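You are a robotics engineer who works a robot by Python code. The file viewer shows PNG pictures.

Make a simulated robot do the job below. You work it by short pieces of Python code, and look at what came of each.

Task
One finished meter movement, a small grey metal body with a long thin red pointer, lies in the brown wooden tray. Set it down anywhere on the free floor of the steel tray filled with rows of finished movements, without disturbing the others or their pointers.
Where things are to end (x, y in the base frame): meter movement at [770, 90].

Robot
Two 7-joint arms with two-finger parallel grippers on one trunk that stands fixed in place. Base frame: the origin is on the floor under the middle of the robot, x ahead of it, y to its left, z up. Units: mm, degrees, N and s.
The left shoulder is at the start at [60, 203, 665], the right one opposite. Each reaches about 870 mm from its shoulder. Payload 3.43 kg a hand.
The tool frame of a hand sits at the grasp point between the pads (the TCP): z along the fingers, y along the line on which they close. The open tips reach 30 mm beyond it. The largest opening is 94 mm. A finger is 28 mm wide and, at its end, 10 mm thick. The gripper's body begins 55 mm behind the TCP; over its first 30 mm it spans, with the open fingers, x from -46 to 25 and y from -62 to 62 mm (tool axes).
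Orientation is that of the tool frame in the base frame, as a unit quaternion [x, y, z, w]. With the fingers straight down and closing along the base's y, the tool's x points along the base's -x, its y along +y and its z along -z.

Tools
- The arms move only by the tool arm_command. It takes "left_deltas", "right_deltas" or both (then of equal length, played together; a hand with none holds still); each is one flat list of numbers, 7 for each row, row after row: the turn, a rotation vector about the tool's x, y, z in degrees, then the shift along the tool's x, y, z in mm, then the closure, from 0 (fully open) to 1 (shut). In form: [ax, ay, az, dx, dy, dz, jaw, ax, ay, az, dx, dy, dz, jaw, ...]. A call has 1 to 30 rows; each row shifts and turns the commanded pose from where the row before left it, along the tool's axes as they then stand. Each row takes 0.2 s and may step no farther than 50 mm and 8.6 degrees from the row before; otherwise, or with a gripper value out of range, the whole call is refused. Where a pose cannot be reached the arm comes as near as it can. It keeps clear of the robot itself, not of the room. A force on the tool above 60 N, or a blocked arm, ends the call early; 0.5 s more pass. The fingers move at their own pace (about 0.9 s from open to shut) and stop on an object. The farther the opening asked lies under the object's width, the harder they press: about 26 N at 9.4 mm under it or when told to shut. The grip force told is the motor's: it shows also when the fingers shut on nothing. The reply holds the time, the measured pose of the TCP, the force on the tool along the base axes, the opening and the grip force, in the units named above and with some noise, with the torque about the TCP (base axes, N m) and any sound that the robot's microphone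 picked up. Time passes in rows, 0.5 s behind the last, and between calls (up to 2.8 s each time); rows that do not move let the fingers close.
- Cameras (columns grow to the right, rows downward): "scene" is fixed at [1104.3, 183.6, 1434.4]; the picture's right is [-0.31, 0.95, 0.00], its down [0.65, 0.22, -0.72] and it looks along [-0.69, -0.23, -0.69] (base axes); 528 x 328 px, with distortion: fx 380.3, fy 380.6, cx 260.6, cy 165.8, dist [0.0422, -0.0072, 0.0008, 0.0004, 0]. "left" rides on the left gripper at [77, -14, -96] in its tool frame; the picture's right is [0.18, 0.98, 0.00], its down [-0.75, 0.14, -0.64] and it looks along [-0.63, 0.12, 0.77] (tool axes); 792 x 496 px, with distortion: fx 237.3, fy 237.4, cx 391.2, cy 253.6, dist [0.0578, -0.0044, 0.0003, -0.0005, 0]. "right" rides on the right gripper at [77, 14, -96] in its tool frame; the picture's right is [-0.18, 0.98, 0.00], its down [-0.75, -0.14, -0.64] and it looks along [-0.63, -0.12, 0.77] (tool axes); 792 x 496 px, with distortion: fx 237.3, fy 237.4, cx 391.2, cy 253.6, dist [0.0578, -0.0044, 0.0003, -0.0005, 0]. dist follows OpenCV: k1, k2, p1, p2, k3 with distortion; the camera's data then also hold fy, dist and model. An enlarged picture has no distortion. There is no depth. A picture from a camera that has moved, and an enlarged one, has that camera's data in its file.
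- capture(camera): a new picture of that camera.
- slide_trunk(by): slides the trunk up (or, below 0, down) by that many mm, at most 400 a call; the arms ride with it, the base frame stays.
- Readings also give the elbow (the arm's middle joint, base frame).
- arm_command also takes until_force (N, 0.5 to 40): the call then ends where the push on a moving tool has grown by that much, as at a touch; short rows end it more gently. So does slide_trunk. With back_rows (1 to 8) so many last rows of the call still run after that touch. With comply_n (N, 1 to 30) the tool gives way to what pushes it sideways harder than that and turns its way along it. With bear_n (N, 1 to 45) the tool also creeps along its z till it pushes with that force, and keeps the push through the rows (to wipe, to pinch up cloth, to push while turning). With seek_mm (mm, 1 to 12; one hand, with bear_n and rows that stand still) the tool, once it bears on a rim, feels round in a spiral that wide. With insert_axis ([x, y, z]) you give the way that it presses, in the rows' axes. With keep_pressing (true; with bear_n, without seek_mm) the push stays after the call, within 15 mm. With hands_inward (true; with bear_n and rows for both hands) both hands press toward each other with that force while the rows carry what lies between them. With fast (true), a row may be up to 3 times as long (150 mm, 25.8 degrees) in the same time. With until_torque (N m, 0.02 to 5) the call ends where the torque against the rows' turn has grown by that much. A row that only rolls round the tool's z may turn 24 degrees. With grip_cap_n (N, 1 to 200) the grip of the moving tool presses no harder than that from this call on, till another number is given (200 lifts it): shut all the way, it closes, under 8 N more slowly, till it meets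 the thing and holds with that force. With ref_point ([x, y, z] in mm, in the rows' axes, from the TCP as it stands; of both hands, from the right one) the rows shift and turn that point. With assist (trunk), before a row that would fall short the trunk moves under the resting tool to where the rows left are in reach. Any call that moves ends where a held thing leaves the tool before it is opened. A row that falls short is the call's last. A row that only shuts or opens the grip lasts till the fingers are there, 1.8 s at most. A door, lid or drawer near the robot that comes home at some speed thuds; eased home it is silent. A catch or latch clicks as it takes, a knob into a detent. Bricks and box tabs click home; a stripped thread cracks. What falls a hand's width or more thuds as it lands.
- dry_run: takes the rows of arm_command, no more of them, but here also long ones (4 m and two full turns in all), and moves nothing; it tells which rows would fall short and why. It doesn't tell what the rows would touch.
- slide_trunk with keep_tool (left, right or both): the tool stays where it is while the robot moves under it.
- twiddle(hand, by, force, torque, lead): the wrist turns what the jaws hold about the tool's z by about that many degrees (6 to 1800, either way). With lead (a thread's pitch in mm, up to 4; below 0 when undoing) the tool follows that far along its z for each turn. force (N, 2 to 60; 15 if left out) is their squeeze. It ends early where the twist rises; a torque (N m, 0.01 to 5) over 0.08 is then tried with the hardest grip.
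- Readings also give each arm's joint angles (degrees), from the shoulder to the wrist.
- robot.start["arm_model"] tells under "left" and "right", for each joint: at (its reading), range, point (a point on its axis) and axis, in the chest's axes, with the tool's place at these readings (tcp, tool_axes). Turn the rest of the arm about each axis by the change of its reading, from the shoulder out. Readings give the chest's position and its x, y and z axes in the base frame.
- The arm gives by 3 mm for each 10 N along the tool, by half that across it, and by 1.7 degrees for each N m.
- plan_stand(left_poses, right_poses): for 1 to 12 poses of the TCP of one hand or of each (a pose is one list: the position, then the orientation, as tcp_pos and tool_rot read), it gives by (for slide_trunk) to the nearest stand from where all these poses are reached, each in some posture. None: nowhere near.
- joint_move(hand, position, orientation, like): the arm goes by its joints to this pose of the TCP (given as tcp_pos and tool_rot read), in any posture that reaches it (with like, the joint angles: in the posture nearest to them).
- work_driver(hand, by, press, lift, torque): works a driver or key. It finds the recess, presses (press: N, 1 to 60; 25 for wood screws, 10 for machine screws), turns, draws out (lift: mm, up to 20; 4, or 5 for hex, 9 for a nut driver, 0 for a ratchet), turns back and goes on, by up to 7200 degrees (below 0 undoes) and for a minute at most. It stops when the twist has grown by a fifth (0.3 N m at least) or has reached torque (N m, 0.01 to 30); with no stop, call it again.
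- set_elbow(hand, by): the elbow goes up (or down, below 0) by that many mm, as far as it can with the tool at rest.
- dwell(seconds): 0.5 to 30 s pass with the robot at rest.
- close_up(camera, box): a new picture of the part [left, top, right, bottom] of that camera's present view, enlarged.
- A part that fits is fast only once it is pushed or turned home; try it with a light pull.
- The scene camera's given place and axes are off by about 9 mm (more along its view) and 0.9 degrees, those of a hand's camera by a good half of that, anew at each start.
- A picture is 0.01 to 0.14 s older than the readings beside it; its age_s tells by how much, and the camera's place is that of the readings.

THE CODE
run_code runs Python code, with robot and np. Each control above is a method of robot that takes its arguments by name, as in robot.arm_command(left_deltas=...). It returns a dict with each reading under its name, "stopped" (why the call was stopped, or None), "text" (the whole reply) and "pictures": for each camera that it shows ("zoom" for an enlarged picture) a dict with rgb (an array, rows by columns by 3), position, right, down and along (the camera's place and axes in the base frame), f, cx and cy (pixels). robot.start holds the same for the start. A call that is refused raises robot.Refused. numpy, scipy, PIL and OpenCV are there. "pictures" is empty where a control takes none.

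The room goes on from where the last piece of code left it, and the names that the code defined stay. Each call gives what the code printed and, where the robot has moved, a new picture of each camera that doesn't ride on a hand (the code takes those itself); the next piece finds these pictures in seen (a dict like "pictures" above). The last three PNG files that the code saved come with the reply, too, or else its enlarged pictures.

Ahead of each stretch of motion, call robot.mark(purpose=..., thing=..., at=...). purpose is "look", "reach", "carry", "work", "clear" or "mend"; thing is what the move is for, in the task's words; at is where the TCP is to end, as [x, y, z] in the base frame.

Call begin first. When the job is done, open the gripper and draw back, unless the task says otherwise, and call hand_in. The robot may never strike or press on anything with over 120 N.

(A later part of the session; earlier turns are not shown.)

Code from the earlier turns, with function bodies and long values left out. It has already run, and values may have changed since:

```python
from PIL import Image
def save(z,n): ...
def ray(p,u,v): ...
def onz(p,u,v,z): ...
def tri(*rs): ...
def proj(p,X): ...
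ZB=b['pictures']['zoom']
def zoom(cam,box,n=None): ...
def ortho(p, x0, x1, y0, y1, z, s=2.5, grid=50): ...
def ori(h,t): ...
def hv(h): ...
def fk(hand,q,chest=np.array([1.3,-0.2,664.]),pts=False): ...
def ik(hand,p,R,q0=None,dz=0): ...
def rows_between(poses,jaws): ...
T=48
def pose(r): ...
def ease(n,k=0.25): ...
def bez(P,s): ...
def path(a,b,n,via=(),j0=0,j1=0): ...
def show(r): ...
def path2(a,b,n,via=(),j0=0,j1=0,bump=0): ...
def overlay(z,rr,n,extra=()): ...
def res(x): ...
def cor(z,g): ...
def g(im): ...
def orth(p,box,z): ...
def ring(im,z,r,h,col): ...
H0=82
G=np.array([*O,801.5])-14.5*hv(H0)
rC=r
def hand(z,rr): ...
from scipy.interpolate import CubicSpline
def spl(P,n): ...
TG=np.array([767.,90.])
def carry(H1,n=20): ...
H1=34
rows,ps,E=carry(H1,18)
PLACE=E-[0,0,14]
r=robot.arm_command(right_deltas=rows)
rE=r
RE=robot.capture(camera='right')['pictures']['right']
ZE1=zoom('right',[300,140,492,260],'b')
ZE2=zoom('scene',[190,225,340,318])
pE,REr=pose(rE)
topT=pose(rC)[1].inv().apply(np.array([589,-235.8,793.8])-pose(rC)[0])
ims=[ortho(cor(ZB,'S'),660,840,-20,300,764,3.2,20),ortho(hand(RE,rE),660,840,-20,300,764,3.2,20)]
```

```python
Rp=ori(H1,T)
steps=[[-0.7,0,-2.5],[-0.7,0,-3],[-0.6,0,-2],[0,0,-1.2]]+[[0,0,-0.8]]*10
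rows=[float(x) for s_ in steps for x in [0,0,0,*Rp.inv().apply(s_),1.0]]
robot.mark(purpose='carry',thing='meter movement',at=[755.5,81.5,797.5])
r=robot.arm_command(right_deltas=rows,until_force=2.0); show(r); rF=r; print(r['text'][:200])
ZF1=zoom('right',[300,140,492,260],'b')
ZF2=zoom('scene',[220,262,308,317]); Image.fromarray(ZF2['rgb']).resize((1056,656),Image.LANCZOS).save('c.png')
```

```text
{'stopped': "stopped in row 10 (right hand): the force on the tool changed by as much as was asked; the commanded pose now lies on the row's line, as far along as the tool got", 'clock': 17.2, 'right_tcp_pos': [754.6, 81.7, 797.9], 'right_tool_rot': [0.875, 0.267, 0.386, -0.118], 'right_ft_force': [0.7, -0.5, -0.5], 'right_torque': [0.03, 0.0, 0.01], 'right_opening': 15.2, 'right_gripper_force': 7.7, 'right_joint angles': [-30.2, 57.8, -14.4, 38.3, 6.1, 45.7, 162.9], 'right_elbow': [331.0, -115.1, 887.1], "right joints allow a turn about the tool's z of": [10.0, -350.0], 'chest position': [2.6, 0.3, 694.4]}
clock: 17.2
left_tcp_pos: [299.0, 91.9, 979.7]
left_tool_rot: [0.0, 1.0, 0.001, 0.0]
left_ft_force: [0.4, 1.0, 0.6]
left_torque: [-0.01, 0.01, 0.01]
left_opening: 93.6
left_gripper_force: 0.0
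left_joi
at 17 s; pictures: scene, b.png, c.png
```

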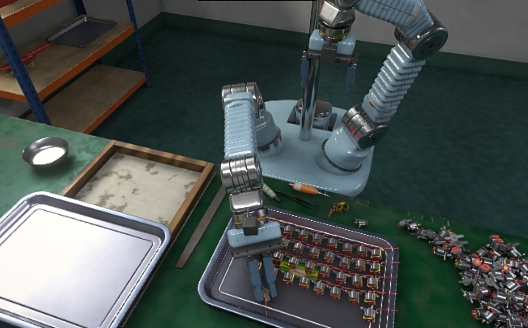

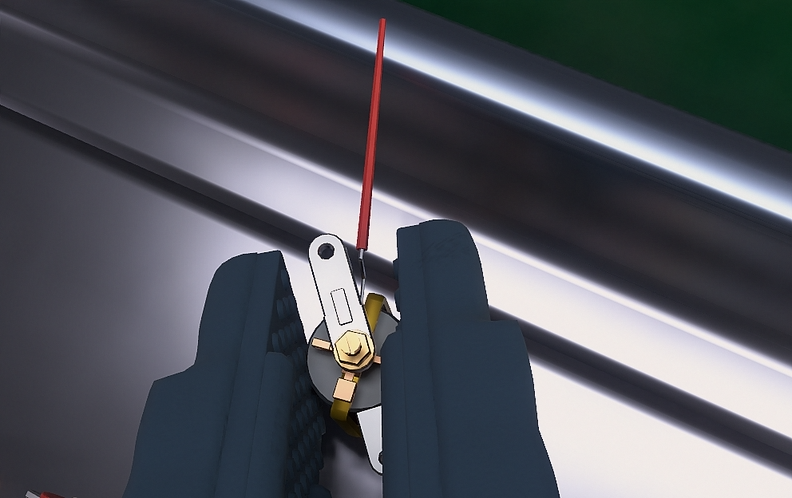

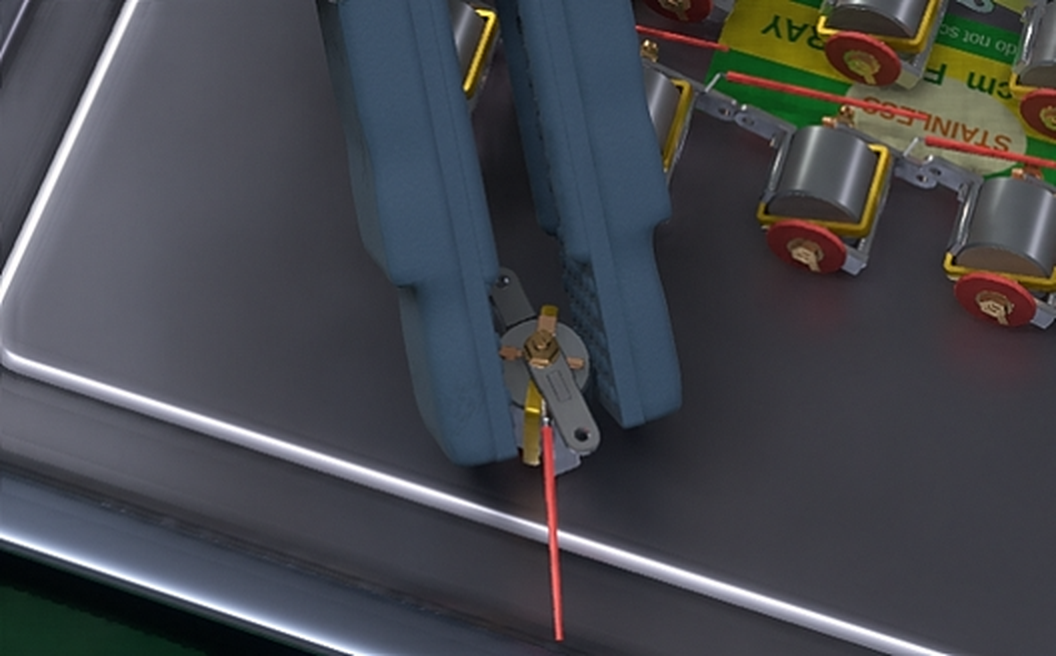

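```python
ZF3=zoom('right',[205,245,337,328],'a')
ZF4=zoom('scene',[280,250,335,284]); Image.fromarray(ZF4['rgb']).resize((1056,656),Image.LANCZOS).save('b.png')
print('top tri',tri(ray(hand(ZF1,rF),352,347),ray(cor(ZF2,'S'),541/2,339/2)))
ims=[np.vstack([ortho(cor(ZF4,'S'),665,720,100,185,zz,5,10),ortho(hand(ZF3,rF),665,720,100,185,zz,5,10)]) for zz in (762,765,768)]
Image.fromarray(np.hstack(ims)).save('c.png')
```

```text
top tri (array([766.39,  88.3 , 794.41]), [0.18746964356770823, 0.1874696435676799])
at 17 s; pictures: a.png, b.png, c.png
```

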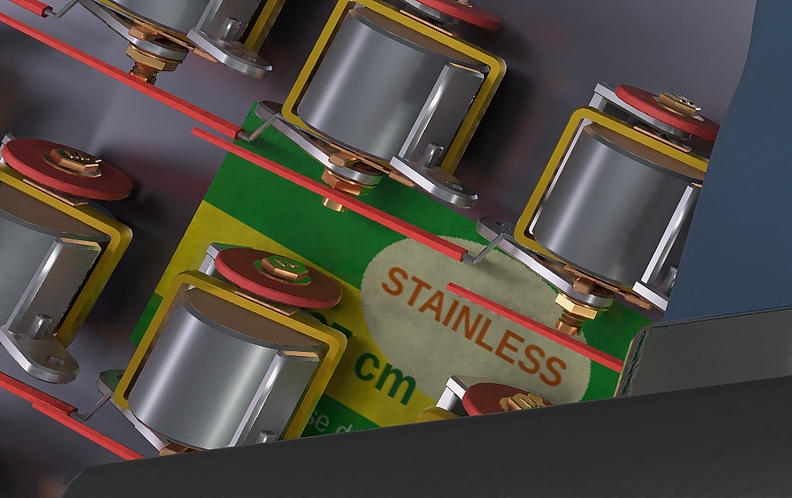

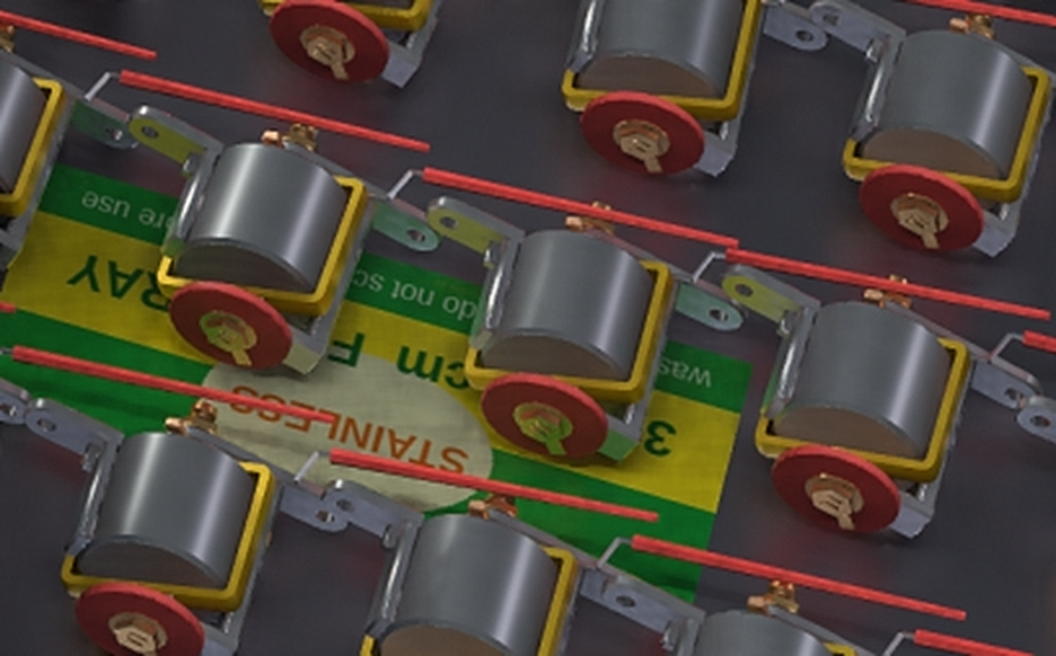

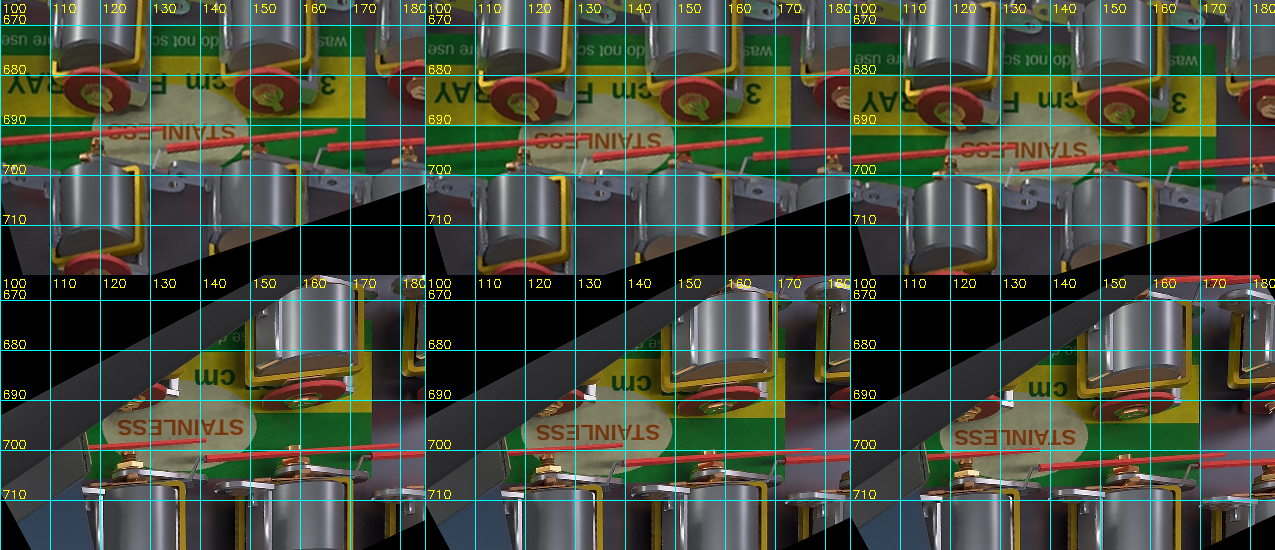

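```python
pF=pose(rF)[0]
END=pF-100*hv(H1)+[0,0,115]
rows_open=[0,0,0,0,0,0,0.79, 0,0,0,0,0,0,0.66]
rows_back,ps=path2((pF,Rp),(END,Rp),9,j0=0.66,j1=0.66)
rb=np.array(rows_back).reshape(-1,7); rb[:,6]=[0.66,0.66,0.66,0.66,0.5,0.33,0.16,0,0]
d=robot.dry_run(right_deltas=rows_open+[float(x) for x in rb.ravel()]); print(d['text'])
if 'every row' in d['text']:
    robot.mark(purpose='clear',thing='meter movement',at=[float(x) for x in END])
    r=robot.arm_command(right_deltas=rows_open+[float(x) for x in rb.ravel()]); show(r); rG=r; print(r['text'][-250:])
    RG=robot.capture(camera='right')['pictures']['right']; save(RG,'a')
    ZG2=zoom('scene',[220,262,308,317]); Image.fromarray(ZG2['rgb']).resize((1056,656),Image.LANCZOS).save('b.png')
    ZG3=zoom('scene',[190,190,410,328])
    df=np.clip(np.abs(ZG3['rgb'].astype(int)-ZB['rgb'].astype(int))*3,0,255).astype('u1')
    Image.fromarray(np.vstack([ZB['rgb'],ZG3['rgb'],df])).resize((792,1476),Image.LANCZOS).save('c.png')
```

```text
every row is in reach
{'stopped': None, 'clock': 20.2, 'right_tcp_pos': [670.6, 24.9, 912.4], 'right_tool_rot': [0.875, 0.267, 0.386, -0.118], 'right_ft_force': [-0.5, -0.4, 0.4], 'right_torque': [0.01, 0.04, 0.0], 'right_opening': 93.5, 'right_gripper_force': 0.0, 'right_joint angles': [-36.9, 36.4, -17.6, 55.6, 3.6, 50.3, 163.9], 'right_elbow': [251.8, -169.4, 978.8], "right joints allow a turn about the tool's z of": [10.0, -360.0], 'chest position': [2.4, 0.2, 694.4]}
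_elbow: [251.8, -169.4, 978.8]
right joints allow a turn about the tool's z of: [10.0, -360.0]
trunk travel left (down, up): [-250.0, 0.0]
chest position: [2.4, 0.2, 694.4]
chest axes: [[1.0, 0.0, -0.0021], [0.0, 1.0, -0.0004], [0.0021, 0.0004, 1.0]]
at 20 s; pictures: scene, a.png, b.png, c.png
```

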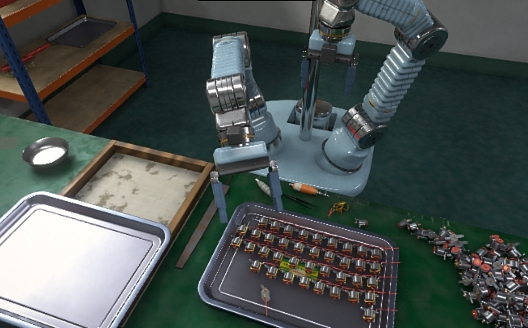

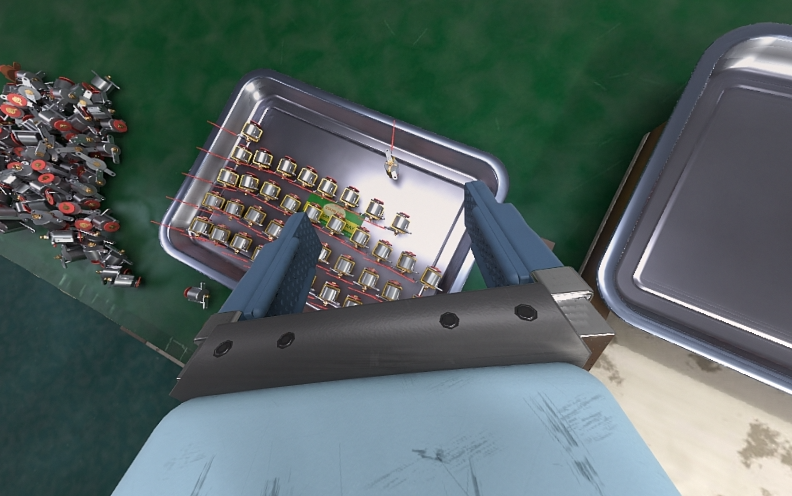

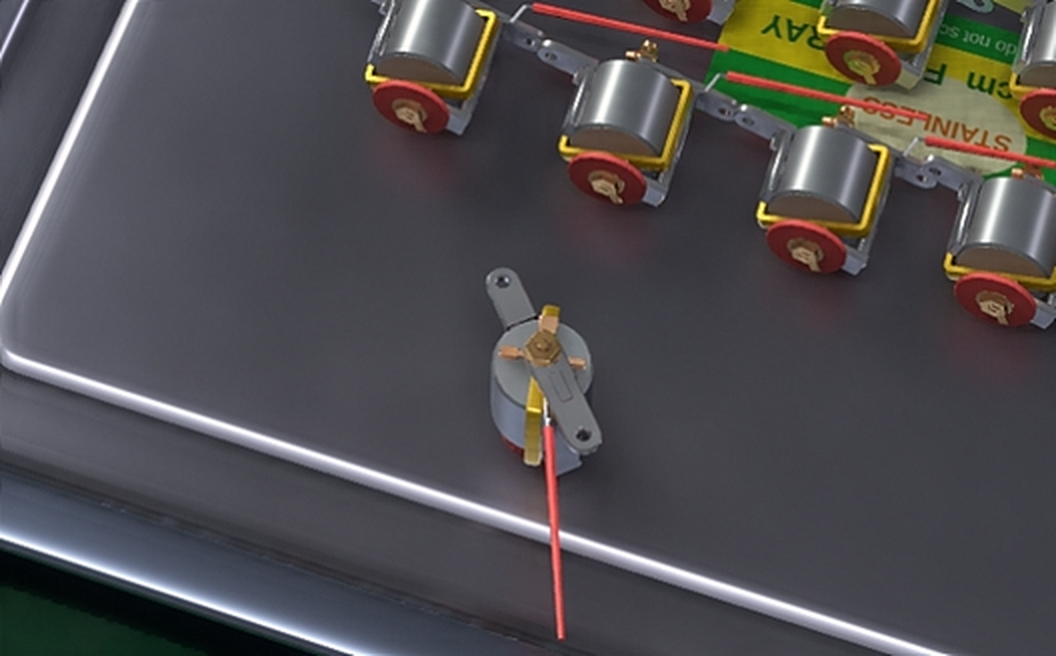

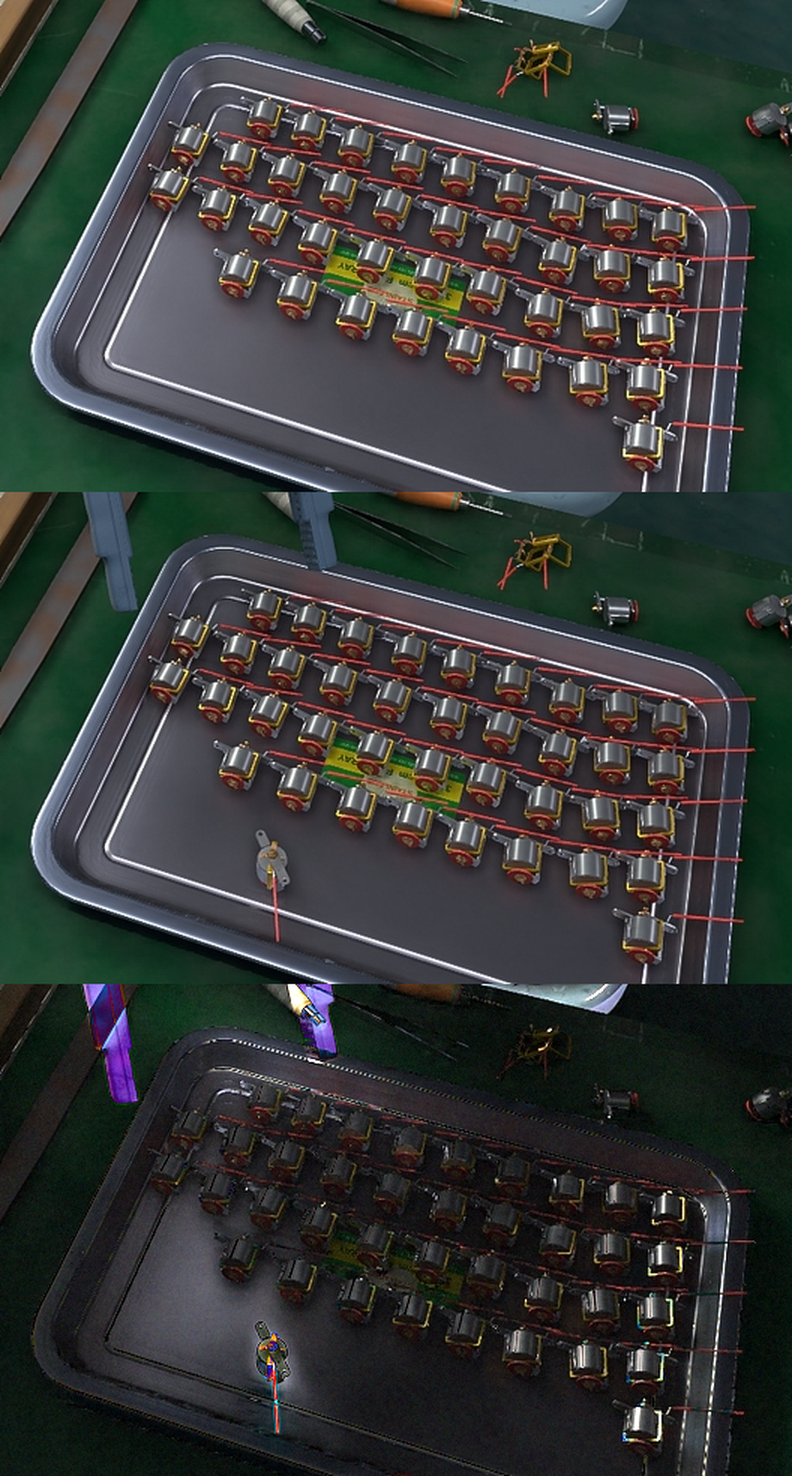

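Request:
hand_in()

```text
Handed in.
```

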